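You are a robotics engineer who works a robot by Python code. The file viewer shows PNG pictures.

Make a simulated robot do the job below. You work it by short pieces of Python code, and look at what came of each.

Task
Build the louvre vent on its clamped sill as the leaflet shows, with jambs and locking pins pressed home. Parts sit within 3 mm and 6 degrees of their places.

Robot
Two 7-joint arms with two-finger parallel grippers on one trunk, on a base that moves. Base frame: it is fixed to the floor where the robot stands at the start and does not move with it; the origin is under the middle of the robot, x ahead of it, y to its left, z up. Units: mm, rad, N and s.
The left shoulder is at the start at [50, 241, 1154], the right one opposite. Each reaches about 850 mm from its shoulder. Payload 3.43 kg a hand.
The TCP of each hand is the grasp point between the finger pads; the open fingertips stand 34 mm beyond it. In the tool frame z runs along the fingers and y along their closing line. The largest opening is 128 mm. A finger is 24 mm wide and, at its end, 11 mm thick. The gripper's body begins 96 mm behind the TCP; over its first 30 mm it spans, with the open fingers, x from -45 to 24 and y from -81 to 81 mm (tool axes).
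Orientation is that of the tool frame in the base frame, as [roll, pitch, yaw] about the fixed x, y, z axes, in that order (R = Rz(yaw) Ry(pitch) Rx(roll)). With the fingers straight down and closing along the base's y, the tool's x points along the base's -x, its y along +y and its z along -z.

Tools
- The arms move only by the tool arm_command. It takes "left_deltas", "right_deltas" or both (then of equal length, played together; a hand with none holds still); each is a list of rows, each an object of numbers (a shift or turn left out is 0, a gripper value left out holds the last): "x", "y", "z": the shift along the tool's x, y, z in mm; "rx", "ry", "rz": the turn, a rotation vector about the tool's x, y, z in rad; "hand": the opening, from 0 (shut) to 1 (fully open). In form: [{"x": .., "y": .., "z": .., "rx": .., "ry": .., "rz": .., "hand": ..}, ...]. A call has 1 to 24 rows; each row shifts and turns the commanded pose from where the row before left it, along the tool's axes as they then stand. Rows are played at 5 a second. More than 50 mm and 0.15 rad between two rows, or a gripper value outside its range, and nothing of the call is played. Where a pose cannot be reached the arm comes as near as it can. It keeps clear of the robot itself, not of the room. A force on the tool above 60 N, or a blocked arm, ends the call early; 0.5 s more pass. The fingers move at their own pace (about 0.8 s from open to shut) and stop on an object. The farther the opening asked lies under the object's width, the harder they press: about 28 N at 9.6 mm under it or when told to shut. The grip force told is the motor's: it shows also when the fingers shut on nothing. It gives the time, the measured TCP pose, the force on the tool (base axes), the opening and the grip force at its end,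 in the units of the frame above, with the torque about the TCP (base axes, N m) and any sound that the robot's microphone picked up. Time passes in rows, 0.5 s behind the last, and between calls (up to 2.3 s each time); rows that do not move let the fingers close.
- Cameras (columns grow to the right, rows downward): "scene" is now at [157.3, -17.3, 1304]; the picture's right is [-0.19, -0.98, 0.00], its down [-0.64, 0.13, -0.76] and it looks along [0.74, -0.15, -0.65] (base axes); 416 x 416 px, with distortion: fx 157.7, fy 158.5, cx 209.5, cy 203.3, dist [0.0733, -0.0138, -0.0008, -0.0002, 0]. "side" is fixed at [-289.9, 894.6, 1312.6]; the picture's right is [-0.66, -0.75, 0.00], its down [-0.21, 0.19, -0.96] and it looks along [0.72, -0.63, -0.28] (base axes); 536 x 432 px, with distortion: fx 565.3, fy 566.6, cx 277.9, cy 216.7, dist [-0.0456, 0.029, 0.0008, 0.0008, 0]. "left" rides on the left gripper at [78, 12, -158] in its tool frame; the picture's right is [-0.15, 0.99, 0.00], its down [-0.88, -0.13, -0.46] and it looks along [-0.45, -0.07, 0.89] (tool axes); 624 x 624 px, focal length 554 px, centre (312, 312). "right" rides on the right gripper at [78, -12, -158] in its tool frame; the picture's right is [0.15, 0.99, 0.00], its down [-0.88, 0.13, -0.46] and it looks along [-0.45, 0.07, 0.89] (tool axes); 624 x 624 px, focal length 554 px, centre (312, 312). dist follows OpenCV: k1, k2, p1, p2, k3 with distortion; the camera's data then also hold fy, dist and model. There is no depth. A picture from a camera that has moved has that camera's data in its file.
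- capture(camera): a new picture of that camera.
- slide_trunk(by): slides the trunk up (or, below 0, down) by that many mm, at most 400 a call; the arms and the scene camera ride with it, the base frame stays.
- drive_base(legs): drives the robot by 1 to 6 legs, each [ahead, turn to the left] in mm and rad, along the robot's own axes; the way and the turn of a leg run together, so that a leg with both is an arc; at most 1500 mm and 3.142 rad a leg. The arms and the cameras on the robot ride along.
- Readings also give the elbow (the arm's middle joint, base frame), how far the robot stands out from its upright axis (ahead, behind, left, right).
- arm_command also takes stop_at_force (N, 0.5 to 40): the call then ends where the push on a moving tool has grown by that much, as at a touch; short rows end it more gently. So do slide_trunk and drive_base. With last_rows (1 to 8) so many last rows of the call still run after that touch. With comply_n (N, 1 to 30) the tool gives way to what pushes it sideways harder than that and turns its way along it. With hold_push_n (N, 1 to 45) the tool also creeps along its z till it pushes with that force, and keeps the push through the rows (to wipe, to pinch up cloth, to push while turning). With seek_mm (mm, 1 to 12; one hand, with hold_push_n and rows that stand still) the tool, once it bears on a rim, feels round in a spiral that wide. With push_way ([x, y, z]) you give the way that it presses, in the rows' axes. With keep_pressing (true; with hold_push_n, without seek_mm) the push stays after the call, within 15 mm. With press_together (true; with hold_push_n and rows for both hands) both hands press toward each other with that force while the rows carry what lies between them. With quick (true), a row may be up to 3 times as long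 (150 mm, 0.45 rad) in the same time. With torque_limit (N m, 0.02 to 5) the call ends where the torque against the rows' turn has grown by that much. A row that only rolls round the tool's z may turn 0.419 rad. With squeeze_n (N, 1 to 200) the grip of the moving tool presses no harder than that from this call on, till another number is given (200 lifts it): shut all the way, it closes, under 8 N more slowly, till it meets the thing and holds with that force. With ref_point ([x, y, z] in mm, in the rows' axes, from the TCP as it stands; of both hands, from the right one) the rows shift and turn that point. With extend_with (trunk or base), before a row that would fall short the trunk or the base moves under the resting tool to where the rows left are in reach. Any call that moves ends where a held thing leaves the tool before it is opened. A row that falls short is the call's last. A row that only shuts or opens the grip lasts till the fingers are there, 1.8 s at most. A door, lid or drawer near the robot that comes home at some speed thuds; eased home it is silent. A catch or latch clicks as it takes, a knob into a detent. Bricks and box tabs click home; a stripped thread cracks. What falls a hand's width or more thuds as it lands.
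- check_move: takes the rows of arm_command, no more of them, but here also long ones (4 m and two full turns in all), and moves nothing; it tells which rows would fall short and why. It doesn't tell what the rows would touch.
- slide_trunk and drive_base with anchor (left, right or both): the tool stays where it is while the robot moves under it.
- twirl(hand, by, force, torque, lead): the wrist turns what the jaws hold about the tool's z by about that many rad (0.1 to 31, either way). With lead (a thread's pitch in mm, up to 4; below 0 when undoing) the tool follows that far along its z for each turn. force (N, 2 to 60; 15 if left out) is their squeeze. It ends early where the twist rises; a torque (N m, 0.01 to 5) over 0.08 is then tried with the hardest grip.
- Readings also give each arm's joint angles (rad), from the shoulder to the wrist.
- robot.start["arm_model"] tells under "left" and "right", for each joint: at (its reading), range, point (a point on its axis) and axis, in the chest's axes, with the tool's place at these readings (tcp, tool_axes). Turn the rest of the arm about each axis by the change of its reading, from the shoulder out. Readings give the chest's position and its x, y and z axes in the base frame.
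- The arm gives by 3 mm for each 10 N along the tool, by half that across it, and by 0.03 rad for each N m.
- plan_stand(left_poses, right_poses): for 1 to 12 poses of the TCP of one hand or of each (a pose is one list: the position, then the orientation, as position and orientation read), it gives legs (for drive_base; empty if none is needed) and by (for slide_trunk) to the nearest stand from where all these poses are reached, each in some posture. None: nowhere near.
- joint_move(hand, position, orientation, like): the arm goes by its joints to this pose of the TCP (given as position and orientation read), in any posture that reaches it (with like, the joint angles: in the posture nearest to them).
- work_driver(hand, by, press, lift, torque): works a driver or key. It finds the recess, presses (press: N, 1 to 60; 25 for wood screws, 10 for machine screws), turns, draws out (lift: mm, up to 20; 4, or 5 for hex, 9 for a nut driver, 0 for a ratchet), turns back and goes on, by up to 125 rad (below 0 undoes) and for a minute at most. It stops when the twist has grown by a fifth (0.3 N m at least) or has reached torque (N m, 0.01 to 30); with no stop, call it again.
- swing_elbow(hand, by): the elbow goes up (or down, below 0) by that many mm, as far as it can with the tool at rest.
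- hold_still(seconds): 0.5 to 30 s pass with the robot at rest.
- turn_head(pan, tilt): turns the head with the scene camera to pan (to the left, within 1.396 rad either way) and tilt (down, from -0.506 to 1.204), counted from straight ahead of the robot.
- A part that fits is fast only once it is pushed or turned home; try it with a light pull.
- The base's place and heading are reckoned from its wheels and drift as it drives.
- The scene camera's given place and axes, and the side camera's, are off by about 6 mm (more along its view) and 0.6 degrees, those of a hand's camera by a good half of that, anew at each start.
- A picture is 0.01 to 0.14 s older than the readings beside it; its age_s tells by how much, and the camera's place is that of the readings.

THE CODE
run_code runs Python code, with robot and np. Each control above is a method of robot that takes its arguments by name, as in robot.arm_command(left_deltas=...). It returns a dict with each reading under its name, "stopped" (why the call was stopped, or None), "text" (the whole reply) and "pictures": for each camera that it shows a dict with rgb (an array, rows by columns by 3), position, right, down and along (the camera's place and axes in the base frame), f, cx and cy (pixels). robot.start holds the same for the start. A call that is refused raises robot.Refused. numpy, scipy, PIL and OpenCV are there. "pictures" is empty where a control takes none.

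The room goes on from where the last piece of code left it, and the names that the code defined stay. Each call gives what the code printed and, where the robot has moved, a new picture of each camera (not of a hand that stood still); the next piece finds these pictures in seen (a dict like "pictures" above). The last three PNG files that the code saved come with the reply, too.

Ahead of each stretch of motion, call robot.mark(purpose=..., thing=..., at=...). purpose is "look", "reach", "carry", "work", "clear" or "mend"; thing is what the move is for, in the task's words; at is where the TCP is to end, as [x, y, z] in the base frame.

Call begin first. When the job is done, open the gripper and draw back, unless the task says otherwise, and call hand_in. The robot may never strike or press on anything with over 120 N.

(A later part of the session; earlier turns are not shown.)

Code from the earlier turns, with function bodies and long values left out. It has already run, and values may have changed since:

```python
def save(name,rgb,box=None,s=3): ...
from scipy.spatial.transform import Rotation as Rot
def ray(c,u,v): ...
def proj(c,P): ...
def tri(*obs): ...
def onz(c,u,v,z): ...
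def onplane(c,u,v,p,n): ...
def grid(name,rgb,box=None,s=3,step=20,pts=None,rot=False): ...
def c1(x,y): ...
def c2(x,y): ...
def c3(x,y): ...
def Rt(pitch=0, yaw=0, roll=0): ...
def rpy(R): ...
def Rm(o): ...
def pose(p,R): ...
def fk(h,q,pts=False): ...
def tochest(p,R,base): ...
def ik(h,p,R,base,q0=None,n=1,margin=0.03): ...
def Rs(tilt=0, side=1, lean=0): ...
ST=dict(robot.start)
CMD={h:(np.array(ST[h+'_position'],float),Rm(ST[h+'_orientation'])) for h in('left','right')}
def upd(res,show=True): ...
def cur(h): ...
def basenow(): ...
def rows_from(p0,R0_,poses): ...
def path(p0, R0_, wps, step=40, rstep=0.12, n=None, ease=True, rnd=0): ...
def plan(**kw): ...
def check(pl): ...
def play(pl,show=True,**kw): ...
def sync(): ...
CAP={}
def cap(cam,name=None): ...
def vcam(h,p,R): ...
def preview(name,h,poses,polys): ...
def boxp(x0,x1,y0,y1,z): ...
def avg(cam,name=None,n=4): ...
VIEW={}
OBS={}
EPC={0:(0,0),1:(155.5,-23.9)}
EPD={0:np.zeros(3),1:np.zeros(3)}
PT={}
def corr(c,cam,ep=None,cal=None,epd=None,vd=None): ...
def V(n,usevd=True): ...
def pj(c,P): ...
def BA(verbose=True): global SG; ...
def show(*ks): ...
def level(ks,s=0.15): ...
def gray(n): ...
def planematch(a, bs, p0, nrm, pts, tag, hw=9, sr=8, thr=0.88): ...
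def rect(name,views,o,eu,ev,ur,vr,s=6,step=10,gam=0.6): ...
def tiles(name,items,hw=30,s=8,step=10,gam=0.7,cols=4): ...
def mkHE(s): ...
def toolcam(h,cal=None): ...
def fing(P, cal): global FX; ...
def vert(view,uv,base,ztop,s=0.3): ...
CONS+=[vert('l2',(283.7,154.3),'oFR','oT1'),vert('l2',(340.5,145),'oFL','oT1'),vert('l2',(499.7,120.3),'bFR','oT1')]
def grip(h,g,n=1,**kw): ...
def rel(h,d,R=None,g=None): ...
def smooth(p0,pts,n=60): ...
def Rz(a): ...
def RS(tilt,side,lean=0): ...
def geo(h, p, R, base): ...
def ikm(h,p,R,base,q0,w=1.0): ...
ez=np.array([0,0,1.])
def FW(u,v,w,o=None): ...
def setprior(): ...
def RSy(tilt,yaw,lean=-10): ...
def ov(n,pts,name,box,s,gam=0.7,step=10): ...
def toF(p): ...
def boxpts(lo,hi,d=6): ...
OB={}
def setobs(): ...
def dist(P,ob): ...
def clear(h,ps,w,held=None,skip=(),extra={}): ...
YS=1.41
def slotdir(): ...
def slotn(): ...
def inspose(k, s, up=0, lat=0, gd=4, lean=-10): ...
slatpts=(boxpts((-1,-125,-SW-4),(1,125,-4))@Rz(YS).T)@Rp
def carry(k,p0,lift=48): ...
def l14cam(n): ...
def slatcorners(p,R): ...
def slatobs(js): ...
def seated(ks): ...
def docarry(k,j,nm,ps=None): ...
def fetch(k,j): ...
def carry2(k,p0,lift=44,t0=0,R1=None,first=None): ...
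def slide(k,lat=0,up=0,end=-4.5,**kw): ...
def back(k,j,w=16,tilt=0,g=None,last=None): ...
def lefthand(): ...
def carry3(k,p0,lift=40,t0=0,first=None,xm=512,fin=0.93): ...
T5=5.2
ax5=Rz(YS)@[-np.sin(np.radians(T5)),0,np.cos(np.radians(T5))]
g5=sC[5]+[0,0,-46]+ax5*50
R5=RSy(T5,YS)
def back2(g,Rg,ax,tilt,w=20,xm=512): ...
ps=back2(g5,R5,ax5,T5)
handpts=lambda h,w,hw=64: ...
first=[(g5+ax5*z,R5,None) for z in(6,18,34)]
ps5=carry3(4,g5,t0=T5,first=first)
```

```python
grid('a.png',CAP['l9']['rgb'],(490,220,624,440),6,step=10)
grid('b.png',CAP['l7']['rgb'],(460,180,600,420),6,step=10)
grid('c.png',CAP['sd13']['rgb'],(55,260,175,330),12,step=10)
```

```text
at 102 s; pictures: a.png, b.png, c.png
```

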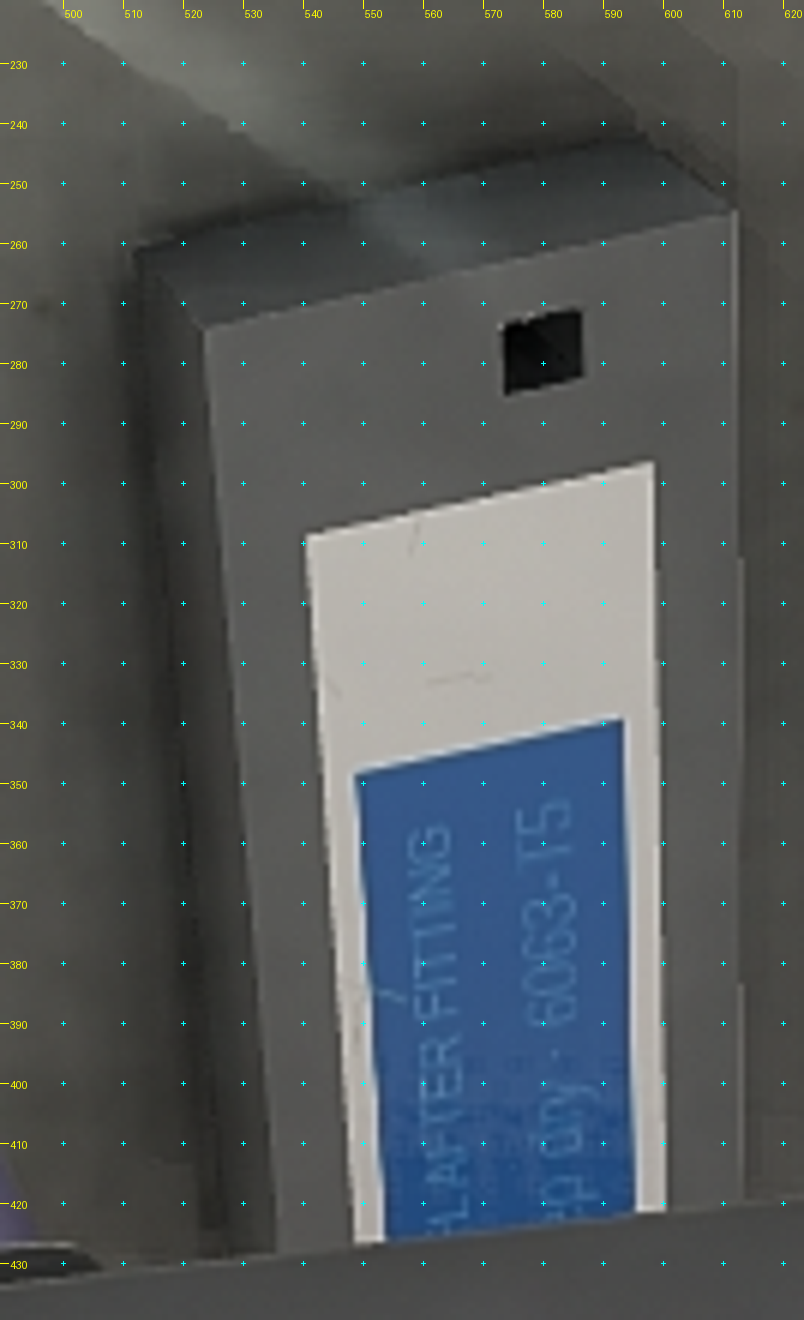

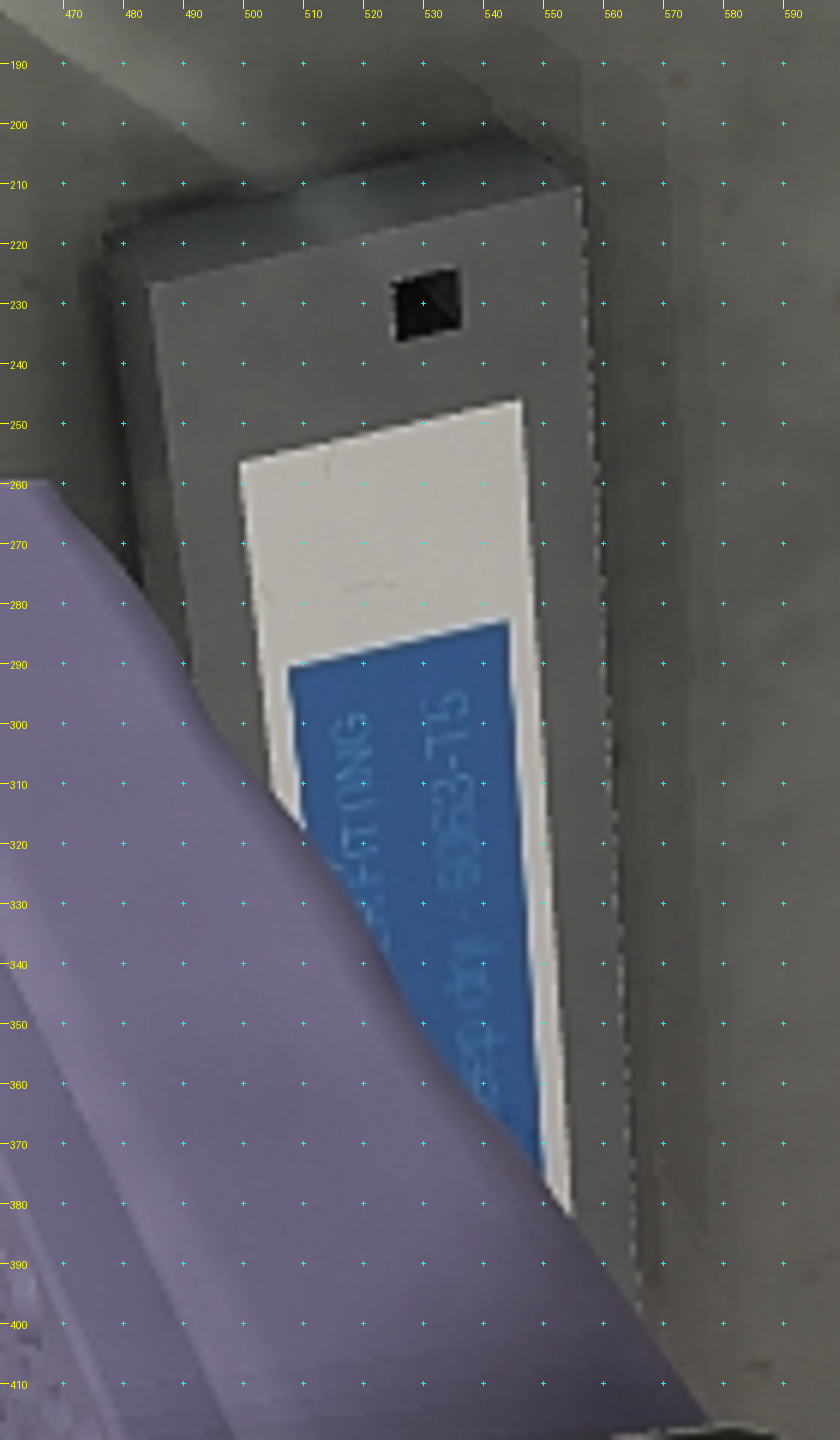

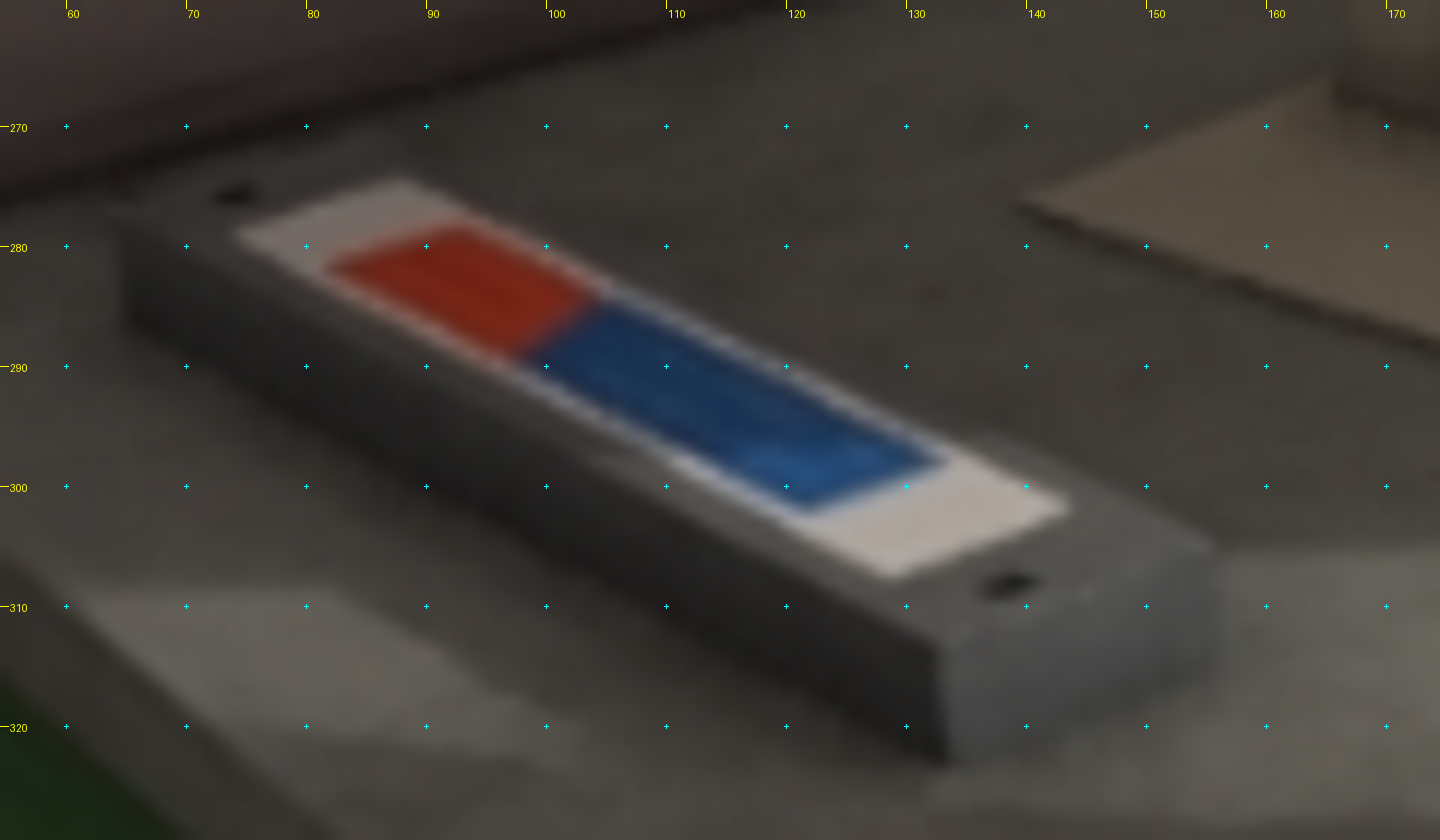

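```python
a,b=V('l9'),V('l7')
for nm,u,v in[('NR',(523.5,274),(484.3,227)),('NL',(612.3,254.3),(556.3,210)),('hole',(580,278),(530.7,230.3)),('lab',(540.3,308.5),(499.3,256.5))]: print(nm,tri((a,*u),(b,*v)),onz(a,*u,786),onz(b,*v,786))
e1=onz(a,523.5,274,786);e2=onz(a,535.5,427,786);print(np.degrees(np.arctan2(*(e2-e1)[1::-1])))
e1=onz(b,556.3,210,786);e2=onz(b,565.7,395,786);HY=np.degrees(np.arctan2(*(e2-e1)[1::-1]));print(HY)
hn=(onz(a,523.5,274,786)+onz(a,612.3,254.3,786))/2;HC=hn+150*(Rz(HY)@[1,0,0]);print('head centre',HC)
qL=np.array(ST['left_joint angles']);qR=np.array([1.7,0.9,-1.85,1.66,-1.6,1.43,-1.0])
def rep(h,PP,base,q):
    o=[]
    for p,R in PP:
        e,q,m=ikm(h,p,R,base,q);o.append('%.2f(%d)%s'%(m.min(),m.argmin()+1,'' if e<1 else '!%d'%e))
    return o
PR=[([724,-404,1017],RSy(0,YS,0)),([584,-76,1277],RSy(0,YS,0)),([584,-76,1040],RSy(0,YS,0))]
PL=[([HC[0],HC[1],800],Rt(0,HY)),([HC[0]-60,HC[1]-20,900],Rt(0,HY)),([611,-76,1090],Rt(0,91.4)),([611,-76,1050],Rt(0,91.4)),([591,145,830],Rt(0,1.4)),([604,-214,1070],Rt(0,1.4))]
for base in [(240,-20,-.165,1151),(240,-20,-.165,1080),(240,-10,0,1100),(250,-40,-.25,1100),(250,-20,-.1,1151)]:
    print(base,rep('right',PR,base,qR.copy()),rep('left',PL,base,qL.copy()))
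```

```text
NR (array([745.8, 361.4, 774.6]), [0.7, 0.7]) [740.8 356.7 786. ] [741.2 358.7 786. ]
NL (array([737.6, 422.4, 775.1]), [0.7, 0.7]) [733.1 416.1 786. ] [733.2 418.3 786. ]
hole (array([753.3, 401.5, 775.4]), [0.7, 0.7]) [748.5 396.  786. ] [748.8 398.1 786. ]
lab (array([774.7, 375. , 775.6]), [0.8, 0.8]) [769.4 370.2 786. ] [769.8 372.4 786. ]
7.130174877699704
7.460566126168356
head centre [885.6801692  405.87656978 786.        ]
(240, -20, -0.165, 1151) ['0.47(6)', '0.16(6)', '0.60(2)'] ['-0.09(7)', '0.25(7)', '0.60(1)', '0.60(2)', '-0.24(3)', '0.18(2)']
(240, -20, -0.165, 1080) ['0.36(6)', '-0.08(6)', '0.57(6)'] ['-0.02(7)', '0.24(7)', '0.45(6)', '0.54(6)', '0.16(4)', '0.13(2)']
(240, -10, 0, 1100) ['0.31(6)', '0.01(6)', '0.58(6)'] ['-0.22(7)!8', '0.19(7)', '0.38(2)', '0.40(2)', '0.32(4)', '-0.11(2)']
(250, -40, -0.25, 1100) ['0.42(6)', '-0.03(6)', '0.49(2)'] ['0.00(7)', '0.23(7)', '0.48(6)', '0.57(6)', '0.04(4)', '0.33(2)']
(250, -20, -0.1, 1151) ['0.45(6)', '0.16(6)', '0.59(4)'] ['-0.11(7)', '0.25(7)', '0.55(2)', '0.57(2)', '0.22(4)', '0.11(2)']
at 102 s; pictures: none, as the robot has not moved
```

```python
qL2=np.array([1.7,1.2,-1.6,0.6,-1.5,1.5,0.2])
PL=[([HC[0],HC[1],800],Rt(0,180+HY)),([HC[0]-30,HC[1]-10,900],Rt(0,180+HY)),([611,-76,1090],Rt(0,271.4)),([611,-76,1050],Rt(0,271.4)),([591,145,830],Rt(0,271.4)),([590,195,830],Rt(0,271.4)),([597,62,1140],Rt(0,271.4)),([604,-214,1140],Rt(0,271.4)),([604,-214,1070],Rt(0,271.4))]
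for base in [(240,-20,-.165,1151),(250,-35,-.165,1151),(250,-35,-.165,1100),(255,-40,-.22,1151),(255,-40,-.22,1120),(255,-30,-.12,1120)]:
    print(base,rep('right',PR,base,qR.copy()),rep('left',PL,base,qL2.copy()))
    Rb=Rot.from_euler('z',base[2]).as_matrix();sh=Rb@[50,241,0]+[base[0],base[1],base[3]];print('   wrist dist',np.linalg.norm(np.array([HC[0],HC[1],1036])-sh).round())
```

```text
(240, -20, -0.165, 1151) ['0.47(6)', '0.16(6)', '0.60(2)'] ['0.46(4)', '0.59(6)', '0.16(7)', '0.15(7)', '-0.03(7)', '0.16(7)', '0.15(7)', '0.09(2)', '0.09(2)']
   wrist dist 601.0
(250, -35, -0.165, 1151) ['0.48(6)', '0.16(6)', '0.60(2)'] ['0.52(4)', '0.59(6)', '0.15(7)', '0.14(7)', '-0.03(7)', '0.14(4)', '0.14(7)', '0.14(2)', '0.11(7)']
   wrist dist 597.0
(250, -35, -0.165, 1100) ['0.40(6)', '-0.00(6)', '0.58(2)'] ['0.60(6)', '0.49(6)', '0.17(7)', '0.16(7)', '-0.03(7)', '0.09(4)', '-1.76(1)', '-1.82(1)', '-1.53(1)']
   wrist dist 590.0
(255, -40, -0.22, 1151) ['0.49(6)', '0.15(6)', '0.53(2)'] ['0.64(6)', '0.58(6)', '0.12(7)', '0.12(7)', '-0.10(7)', '0.08(4)', '-1.62(1)', '-1.56(1)', '-1.32(1)']
   wrist dist 585.0
(255, -40, -0.22, 1120) ['0.45(6)', '0.06(6)', '0.53(2)'] ['0.63(6)', '0.51(6)', '0.12(7)', '0.12(7)', '-0.80(3)', '-0.65(3)', '-1.72(1)', '-1.68(1)', '-1.42(1)']
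   wrist dist 580.0
(255, -30, -0.12, 1120) ['0.41(6)', '0.07(6)', '0.60(1)'] ['0.57(4)', '0.53(6)', '0.18(7)', '0.17(7)', '-0.03(7)', '0.13(4)', '0.20(7)', '0.06(2)', '0.09(2)']
   wrist dist 594.0
at 102 s; pictures: none, as the robot has not moved
```

```python
for base in [(245,-35,-.165,1151),(245,-35,-.165,1190),(255,-40,-.22,1151),(225,-35,-.2,1151)]:
  for t in (15,22):
    PL=[([HC[0],HC[1],800],Rt(t,HY)),([HC[0]-30,HC[1]-10,900],Rt(t,HY)),([611,-76,1090],Rt(t,91.4)),([611,-76,1050],Rt(t,91.4)),([591,145,830],Rt(0,60)),([590,195,830],Rt(0,60)),([597,62,1140],Rt(0,60)),([604,-214,1140],Rt(0,60)),([604,-214,1070],Rt(0,60))]
    print(base,t,rep('left',PL,base,qL.copy()))
```

```text
(245, -35, -0.165, 1151) 15 ['0.19(7)', '0.31(7)', '0.42(6)', '0.44(2)', '0.17(4)', '0.15(4)', '0.39(6)', '0.19(2)', '0.24(2)']
(245, -35, -0.165, 1151) 22 ['0.33(7)', '0.41(7)', '0.32(6)', '0.34(2)', '0.17(4)', '0.15(4)', '0.39(6)', '0.19(2)', '0.24(2)']
(245, -35, -0.165, 1190) 15 ['0.16(7)', '0.32(7)', '0.44(2)', '0.45(2)', '0.23(4)', '0.21(4)', '0.45(4)', '0.22(2)', '0.25(2)']
(245, -35, -0.165, 1190) 22 ['0.32(7)', '0.43(7)', '0.34(2)', '0.35(2)', '0.23(4)', '0.21(4)', '0.45(4)', '0.22(2)', '0.25(2)']
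(255, -40, -0.22, 1151) 15 ['0.22(7)', '0.32(7)', '0.43(6)', '0.50(6)', '0.09(4)', '0.08(4)', '0.34(6)', '0.28(2)', '0.32(2)']
(255, -40, -0.22, 1151) 22 ['0.36(7)', '0.40(7)', '0.33(6)', '0.41(6)', '0.09(4)', '0.08(4)', '0.34(6)', '0.28(2)', '0.32(2)']
(225, -35, -0.2, 1151) 15 ['0.14(7)', '0.27(7)', '0.40(6)', '0.47(6)', '0.21(4)', '0.20(4)', '0.37(6)', '0.22(2)', '0.28(2)']
(225, -35, -0.2, 1151) 22 ['0.28(7)', '0.37(7)', '0.30(6)', '0.36(6)', '0.21(4)', '0.20(4)', '0.37(6)', '0.22(2)', '0.28(2)']
at 102 s; pictures: none, as the robot has not moved
```

```python
bx,by,bt=ST['robot x, y, heading'];Ld,Td=138,-0.035
nb=(bx+Ld*np.cos(bt+Td/2),by+Ld*np.sin(bt+Td/2),bt+Td);print(nb)
def predrive(p,R):
    pc,Rc=tochest(p,R,nb+(0,));Rb=Rot.from_euler('z',bt).as_matrix();return Rb@pc+[bx,by,0],Rb@Rc
pM,RM=predrive([724,-404,1085],RSy(0,YS,0));print(pM,rpy(RM))
p0,R=CMD['right'];p1=p0-slotdir()*48
pts=smooth(p1,[p1-slotdir()*30,[535,-200,1085],[545,-300,1092],pM],n=40)
L_=np.r_[0,np.cumsum(np.linalg.norm(np.diff(np.vstack([p1,pts]),axis=0),axis=1))][1:];f=np.clip(L_/L_[-1]/0.85,0,1)
rv=Rot.from_matrix(R.T@RM).as_rotvec()
wp=[(p,R@Rot.from_rotvec(rv*t).as_matrix(),30/128) for p,t in zip(pts,f)]
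ps=[(p0-slotdir()*d,R,16/128) for d in(8,24,48)]+path(p1,R,wp,step=36,rstep=.115)
clear('right',ps,30,extra={**seated([3]),**lefthand()});check({'right':ps});print(len(ps))
```

```text
(np.float64(227.15805959340574), np.float64(-39.07396325647749), -0.198)
[ 600.70745953 -361.61662458 1085.        ] [3.141592653589793, 0.0, 1.630405469248017]
{'blue': ('hand 24@8', 'held 999@0'), 'in3': ('hand 9@0', 'held 999@0')}
every row is in reach
14
at 102 s; pictures: scene, side
```

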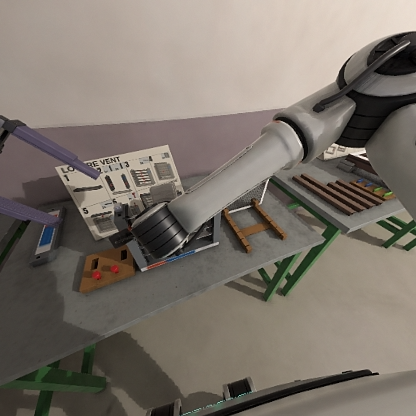

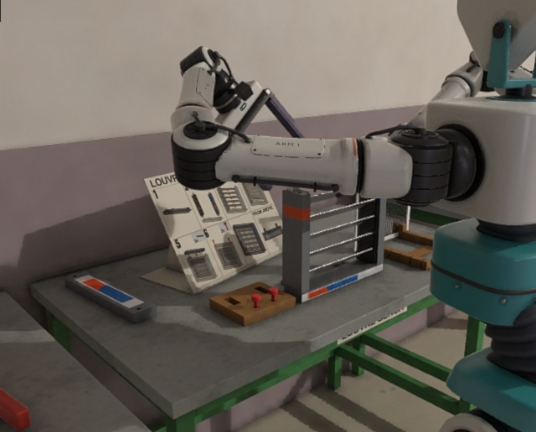

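```python
robot.mark(purpose='clear',thing='slat 5',at=pM.round().tolist())
upd(robot.arm_command(right_deltas=[{'hand':14/128}]),False)
OBS2=(np.array([600,152,1140.]),Rt(-14,8,-43))
pl={'right':ps,'left':path(*CMD['left'],[(OBS2[0],OBS2[1],84/128)],n=len(ps))}
play(pl);avg('left','l30',2);avg('right','r30',2);VIEW.update(l30=('left',2),r30=('right',2))
robot.mark(purpose='reach',thing='mesh',at=[724,-404,1085])
upd(robot.drive_base(legs=[[Ld,Td]],anchor='left'));print(basenow(),ST['robot x, y, heading'],ST['left_joint angles'],ST['right_joint angles'])
sync();EPC[3]=basenow()[:2];avg('left','l31',3);avg('right','r31',3);avg('scene','sc31',4);avg('side','sd31',3)
```

```text
t=107.5 stopped=None
 left p=[600.4, 152.8, 1140.3] o=[-135.9, -10.0, 178.5] F=[-0.1, -0.1, -0.3] M=[0.01, -0.02, -0.01] w=83.7 gf=0.0
 right p=[600.3, -361.8, 1084.4] o=[-179.9, -0.1, 93.4] F=[-0.2, -0.3, 0.3] M=[-0.01, -0.01, -0.01] w=30.0 gf=0.0
  | left joints allow a turn about the tool's z of: [0.698, -5.585]
  | right joints allow a turn about the tool's z of: [4.363, -1.745]
t=110.9 stopped=None
 left p=[600.5, 154.4, 1140.8] o=[-136.4, -9.9, 178.8] F=[-0.3, -0.1, 0.1] M=[0.01, -0.01, -0.01] w=83.7 gf=0.0
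 right p=[726.9, -399.6, 1084.9] o=[180.0, 0.0, 91.6] F=[-0.5, -0.5, 0.0] M=[-0.01, -0.02, -0.02] w=30.0 gf=0.2
(227.2, -32.0, np.float64(-0.19227705421801772), 1157.7) [231.1, -32.5, -0.189] [1.571, 1.471, -1.045, 1.988, -0.707, 1.562, -2.173] [1.984, 0.592, -1.77, 1.129, -1.278, 1.747, -1.262]
at 111 s; pictures: scene, right, left, side
```

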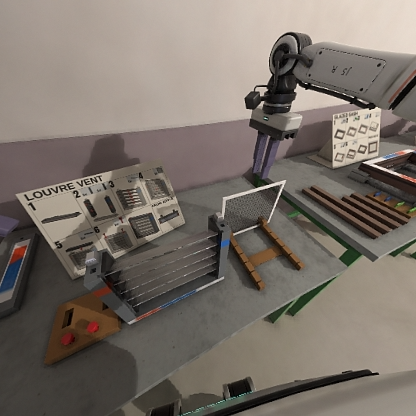

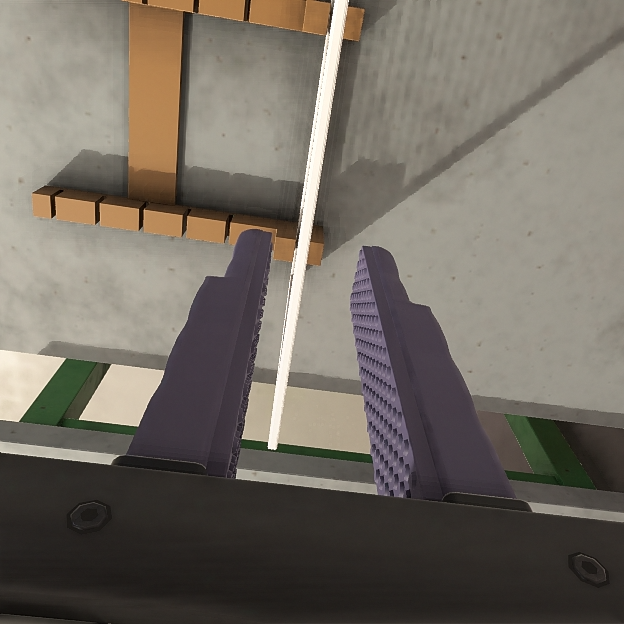

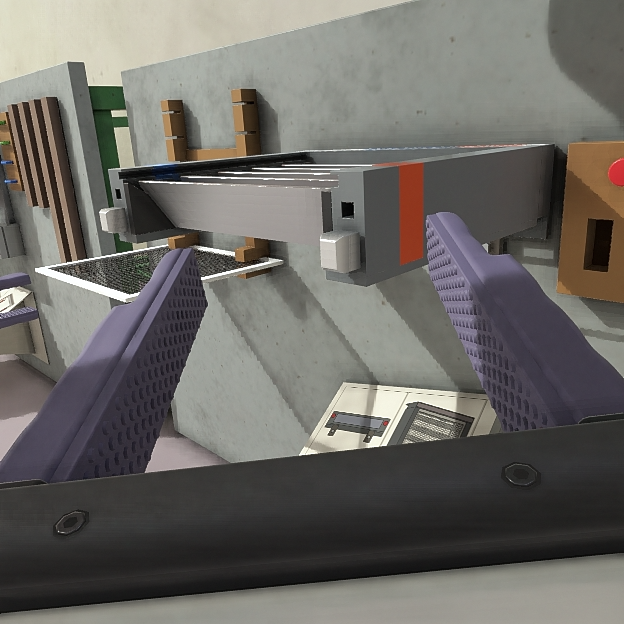

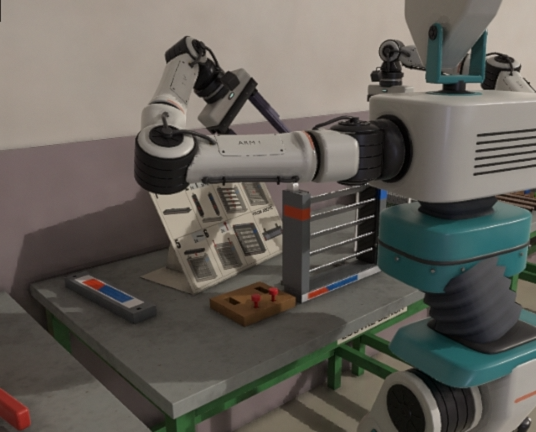

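```python
VIEW.update(l31=('left',3),r31=('right',3));EPD[3]=np.zeros(3)
def Vn(n): c=CAP[n];return corr(c,VIEW[n][0])
keys=['bHole','bTFo','bTFi','mBL','woodFR','pinR','sillFL','bandLo_i','bandHi_i']
ov(Vn('l31'),[PT[k] for k in keys],'a.png',(20,130,300,320),6)
ov(Vn('l31'),[PT[k] for k in keys],'b.png',(300,120,624,310),5.5)
ov(Vn('r31'),[PT[k] for k in keys],'c.png',(20,0,380,470),3.2)
```

```text
at 111 s; pictures: a.png, b.png, c.png
```

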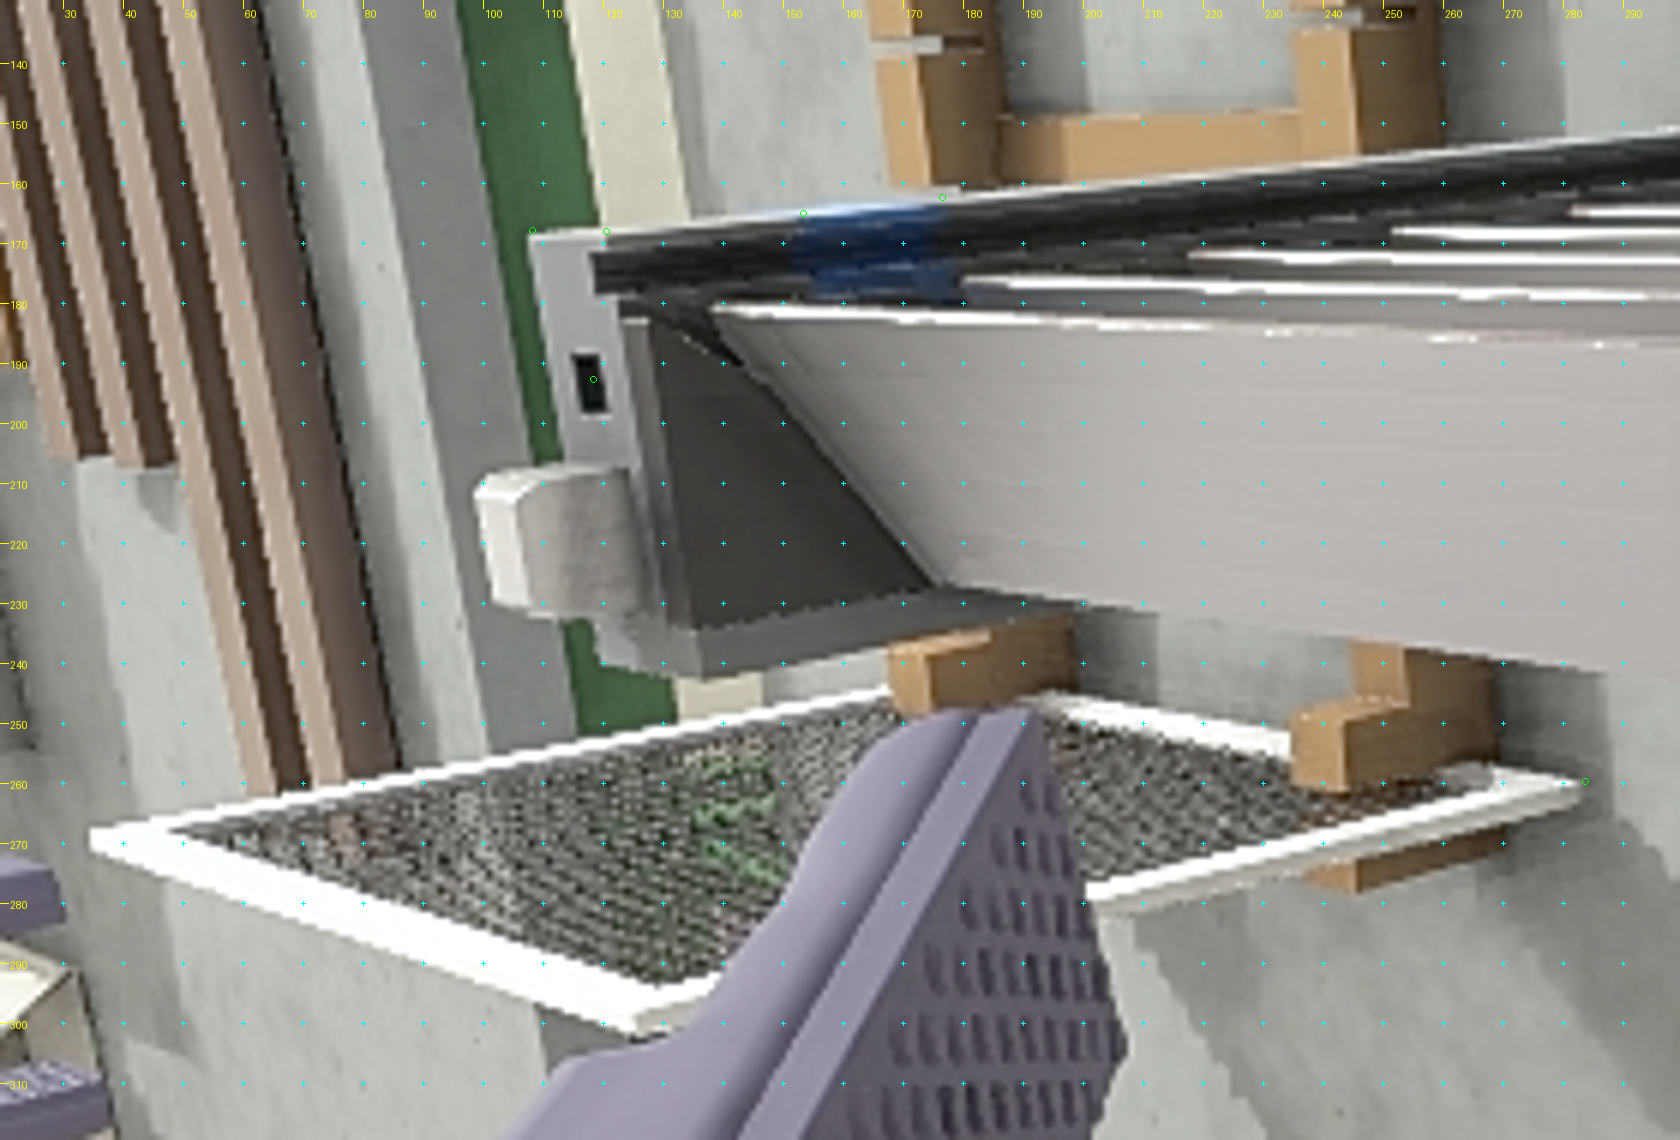

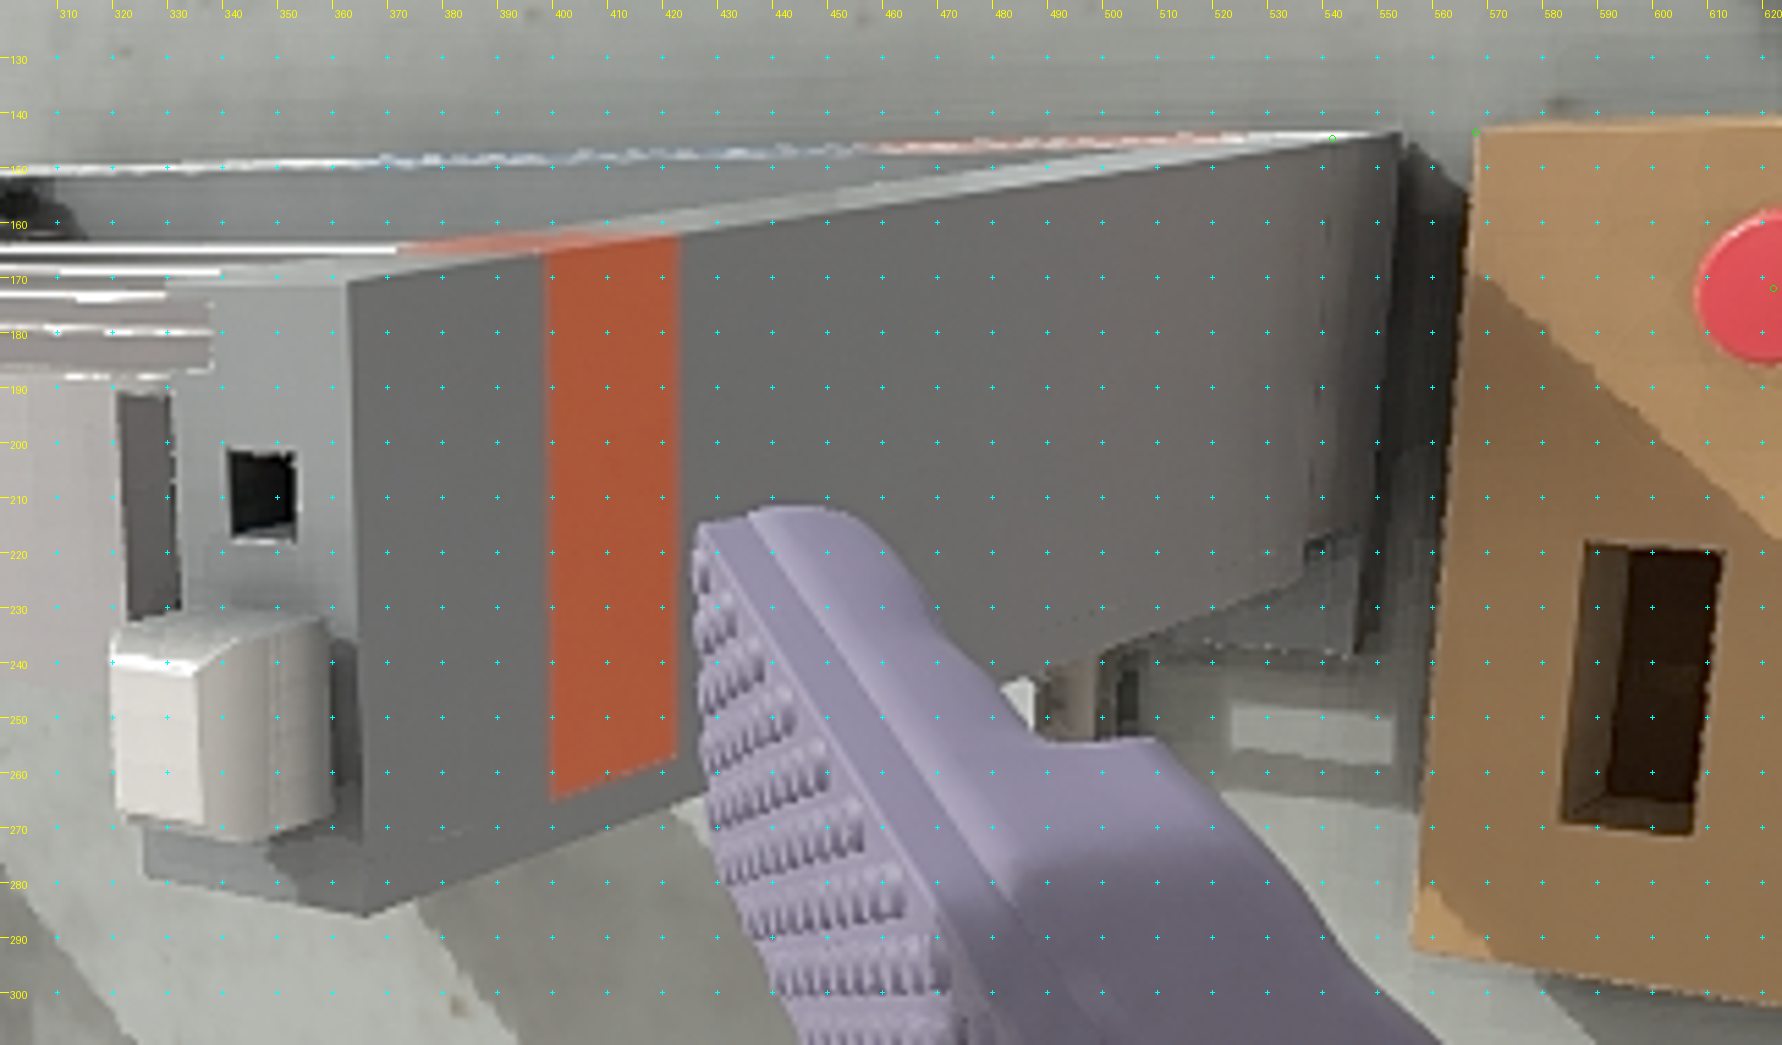

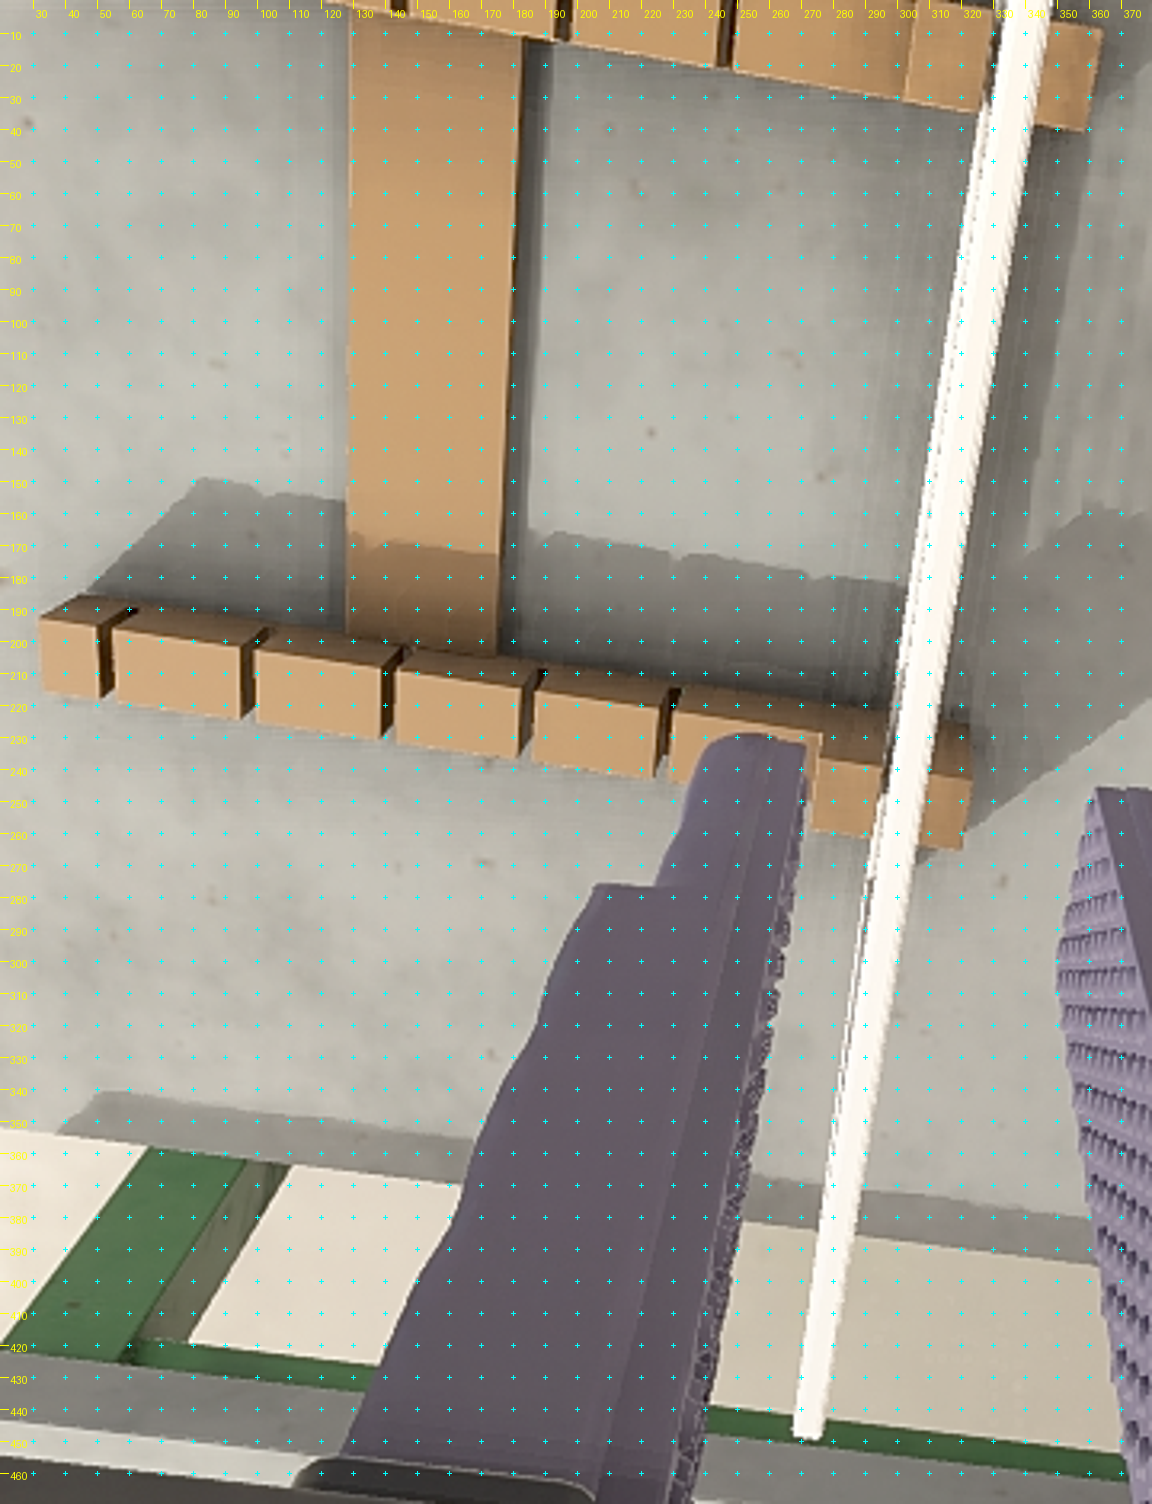

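```python
EP=3
OBS['l31']=dict(bHole=(117.5,193.3),bTFo=(107.5,168.5),mBL=(283,260),woodFR=(568,143),sillFL=(541,144.5),mTL=(125.5,301.7),mTR=(34.5,269.3),oHole=(347.2,209.7),oTFo=(363,171),oTBo=(366,286.3),hBL=(607.3,271.5),hFR=(587.7,218))
OBS['l14'].update(oHole=(328.3,240.3),oTFo=(345.3,199),oTBo=(348.7,322));OBS['l14'].pop('bTFi');OBS['l13'].pop('bTFi')
OBS['l5'].update(hBL=(426.5,229),hFR=(396.7,175.7))
OBS['l13'].update(mTL=(57,454.5))
OBS['r31']=dict(mTR=(272,449.3),spotA=(28.3,38),k3i=(139,207.5),k3o=(137.5,230.5),k1o=(51,217.5))
OBS['r23']=dict(k3i=(201,378),k3o=(200.3,408.5),k1o=(39,388.5))
CONS[-1]=level(['bHole','bTFo','oHole','oTFo','oTBo'],0.2);CONS+=[level(['mTL','mTR'],0.2),level(['k3i','k3o','k1o'],0.2),level(['hBL','hFR','woodFR'],.2)]
PT.pop('bTFi')
BA();show('mTL','mTR','mBL','bHole','bTFo','oHole','oTFo','oTBo','sillFL','sillFR','pinR','pinL','oT1')
SL=np.mean([PT[k] for k in('LFL','LFR','LBL','LBR')],0);SR=np.mean([PT[k] for k in('RFL','RFR','RBL','RBR')],0)
YAW=np.degrees(np.arctan2(SR[0]-SL[0],SL[1]-SR[1]));ex=Rz(YAW)@[1,0,0];ey=Rz(YAW)@[0,1,0];FO_=(SL+SR)/2-34*ex;print(YAW,FO_)
for k in('bHole','bTFo','oHole','oTFo','oTBo'): print(k,toF(PT[k]))
zT=PT['oHole'][2];c=V('l31')
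print('orange groove',[toF(onz(c,*uv,zT)) for uv in[(338.3,174.3),(338.5,187)]],'blue groove',[toF(onz(c,*uv,zT)) for uv in[(117.7,171.5),(118.7,178.5)]])
c=V('l13');print('blue groove l13',[toF(onz(c,*uv,zT)) for uv in[(125.3,249),(127.7,262.3),(138.5,249),(140.5,262.3),(83.5,244.7)]])
c=V('r31');print('mesh top r31',[onz(c,*uv,PT['mTR'][2]) for uv in[(332.5,10),(346,12),(267.7,447),(276.7,447)]])
```

```text
s_right rms 0.29 [] vd [-0.2 -0.1  0.6  0.4 -0.6 -0.2]
s_left rms 0.43 [] vd [ 0.2  0.1  0.   0.1 -0.6  1.1]
l1 rms 0.32 [('sillFL', [-0.6, -1.1]), ('sillFR', [-0.0, -1.1])] vd [-0.1 -0.1 -1.  -0.1  1.1  2. ]
r1 rms 0.26 [('sillFR', [-0.1, 1.0])] vd [ 0.1  0.2 -0.4  1.3  0.6 -0.4]
l2 rms 0.20 [] vd [-0.  -0.1  0.4 -1.2 -0.8  0.2]
leaf rms 0.16 [] vd [-0.  -0.1 -0.1  0.6  0.7 -2.1]
l3 rms 0.28 [] vd [-0.2 -0.3  0.5 -1.4  0.6 -0.9]
l5 rms 0.40 [] vd [ 0.3  0.3 -0.2  1.5 -1.1  1.6]
r13 rms 0.24 [] vd [-0.2  0.4  0.1  0.2  0.9  0.8]
l13 rms 0.25 [] vd [-0.1 -0.4  0.2  0.5  1.1  1. ]
r14 rms 0.07 [] vd [-0.4 -0.1  0.3 -0.6  0.6 -0.5]
l14 rms 0.33 [] vd [ 0.3  0.1 -0.2 -0.8 -1.6 -0. ]
l31 rms 0.22 [] vd [-0.  -0.2 -0.2  1.  -0.4 -0.6]
r31 rms 0.32 [] vd [ 0.   0.   0.  -0.1  0.  -0.3]
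r23 rms 0.21 [] vd [ 0.4 -0.  -0.1  0.1 -0.7  0.7]
left [-1.   1.4 -0.5 -1.6  4.2 -2.8] +- [0.3 0.4 0.6 1.2 1.  0.9]
right [-1.2 -0.6  6.7  5.9  6.4 -2.8] +- [0.3 0.4 0.6 1.3 1.3 1. ]
epoch 0 [-1.2 -3.7 12.4]
epoch 1 [ 0.7 -0.8  2.9]
epoch 2 [-0.3 -0.4  3. ]
mTL [ 725.5 -273.8  999.4] [0.7 0.7 0.9]
mTR [ 730.  -532.5  999.5] [0.5 0.9 0.9]
mBL [ 726.9 -272.2  767.6] [0.6 0.6 0.9]
bHole [ 604.  -213.2 1019.5] [0.5 0.5 0.6]
bTFo [ 582.5 -226.1 1019.4] [0.5 0.5 0.6]
oHole [ 596.6   62.6 1019.5] [0.4 0.5 0.7]
oTFo [ 574.4   74.5 1019.5] [0.4 0.5 0.7]
oTBo [ 639.9   75.8 1019.5] [0.4 0.5 0.7]
sillFL [574.3  73.9 786. ] [0.3 0.3 0.7]
sillFR [ 581.8 -225.2  786. ] [0.6 0.4 0.7]
pinR [591.4 144.9 810.7] [0.3 0.3 0.8]
pinL [590.1 195.  810.4] [0.4 0.3 1.1]
oT1 [ 685.3  106.7 1015.3] [0.5 0.4 0.6]
1.5647755635019773 [578.47831311 -75.91198545 786.06798423]
bHole [  21.8 -138.   233.5]
bTFo [-1.000e-01 -1.502e+02  2.333e+02]
oHole [ 21.9 137.9 233.4]
oTFo [  0.  150.4 233.4]
oTBo [ 65.6 149.9 233.4]
orange groove [array([  2. , 132.2, 233.4]), array([  9.2, 131.9, 233.4])] blue groove [array([   2.3, -131.2,  233.4]), array([   8.4, -131.5,  233.4])]
blue groove l13 [array([   2.3, -131.4,  233.4]), array([   8.9, -131.4,  233.4]), array([   2.5, -125.3,  233.4]), array([   9. , -125.4,  233.4]), array([   0. , -150.2,  233.4])]
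mesh top r31 [array([ 720.9, -318. ,  999.5]), array([ 726.1, -317.8,  999.5]), array([ 727.4, -531.3,  999.5]), array([ 732.3, -530.4,  999.5])]
at 111 s; pictures: none, as the robot has not moved
```

```python
setobs();OB['orange']=(FO_,np.stack([ex,ey,ez],1),(0,125.4,0),(66,150,254));OB['blue']=(FO_,np.stack([ex,ey,ez],1),(0,-150,0),(66,-125.4,254))
YM=1.65;TM=1.5
RM0=RSy(TM,YM,0);axM=-RM0[:,2];mtop=np.array([726.0,-403.0,999.5]);gM=mtop+axM*20
robot.mark(purpose='reach',thing='mesh',at=gM.round().tolist())
play(plan(right=[(gM+axM*25,RM0,20/128),(gM,RM0,20/128)],step=22));print(gM)
avg('right','r32',2);VIEW['r32']=('right',3)
grip('right',0);avg('right','r33',2);VIEW['r33']=('right',3);avg('left','l33',3)
def l31cam(n): d=V('l31');d['rgb']=CAP[n]['rgb'];return d
ov(l31cam('l33'),[PT['mTL'],PT['mTR'],mtop],'a.png',(0,220,300,330),5.5)
```

```text
t=112.2 stopped=None
 left p=[601.0, 154.1, 1140.6] o=[-136.4, -9.9, 178.8] F=[0.3, -0.5, -1.4] M=[0.03, -0.01, -0.01] w=83.7 gf=0.2
 right p=[726.8, -403.4, 1019.9] o=[178.5, 0.3, 91.7] F=[-1.1, 0.7, -0.6] M=[-0.01, -0.01, 0.01] w=20.2 gf=0.1
  | right joints allow a turn about the tool's z of: [4.363, -1.745]
[ 725.47667811 -403.01507476 1019.4931465 ]
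t=112.9 stopped=None
 left p=[601.0, 154.1, 1140.6] o=[-136.4, -9.9, 178.8] F=[0.3, 0.3, 0.3] M=[0.0, 0.02, 0.0] w=83.7 gf=0.0
 right p=[726.8, -403.4, 1019.8] o=[178.5, 0.3, 91.7] F=[0.2, 0.4, 0.1] M=[0.01, 0.0, 0.03] w=4.3 gf=28.2
  | right joints allow a turn about the tool's z of: [4.363, -1.745]
at 113 s; pictures: scene, right, side, a.png
```

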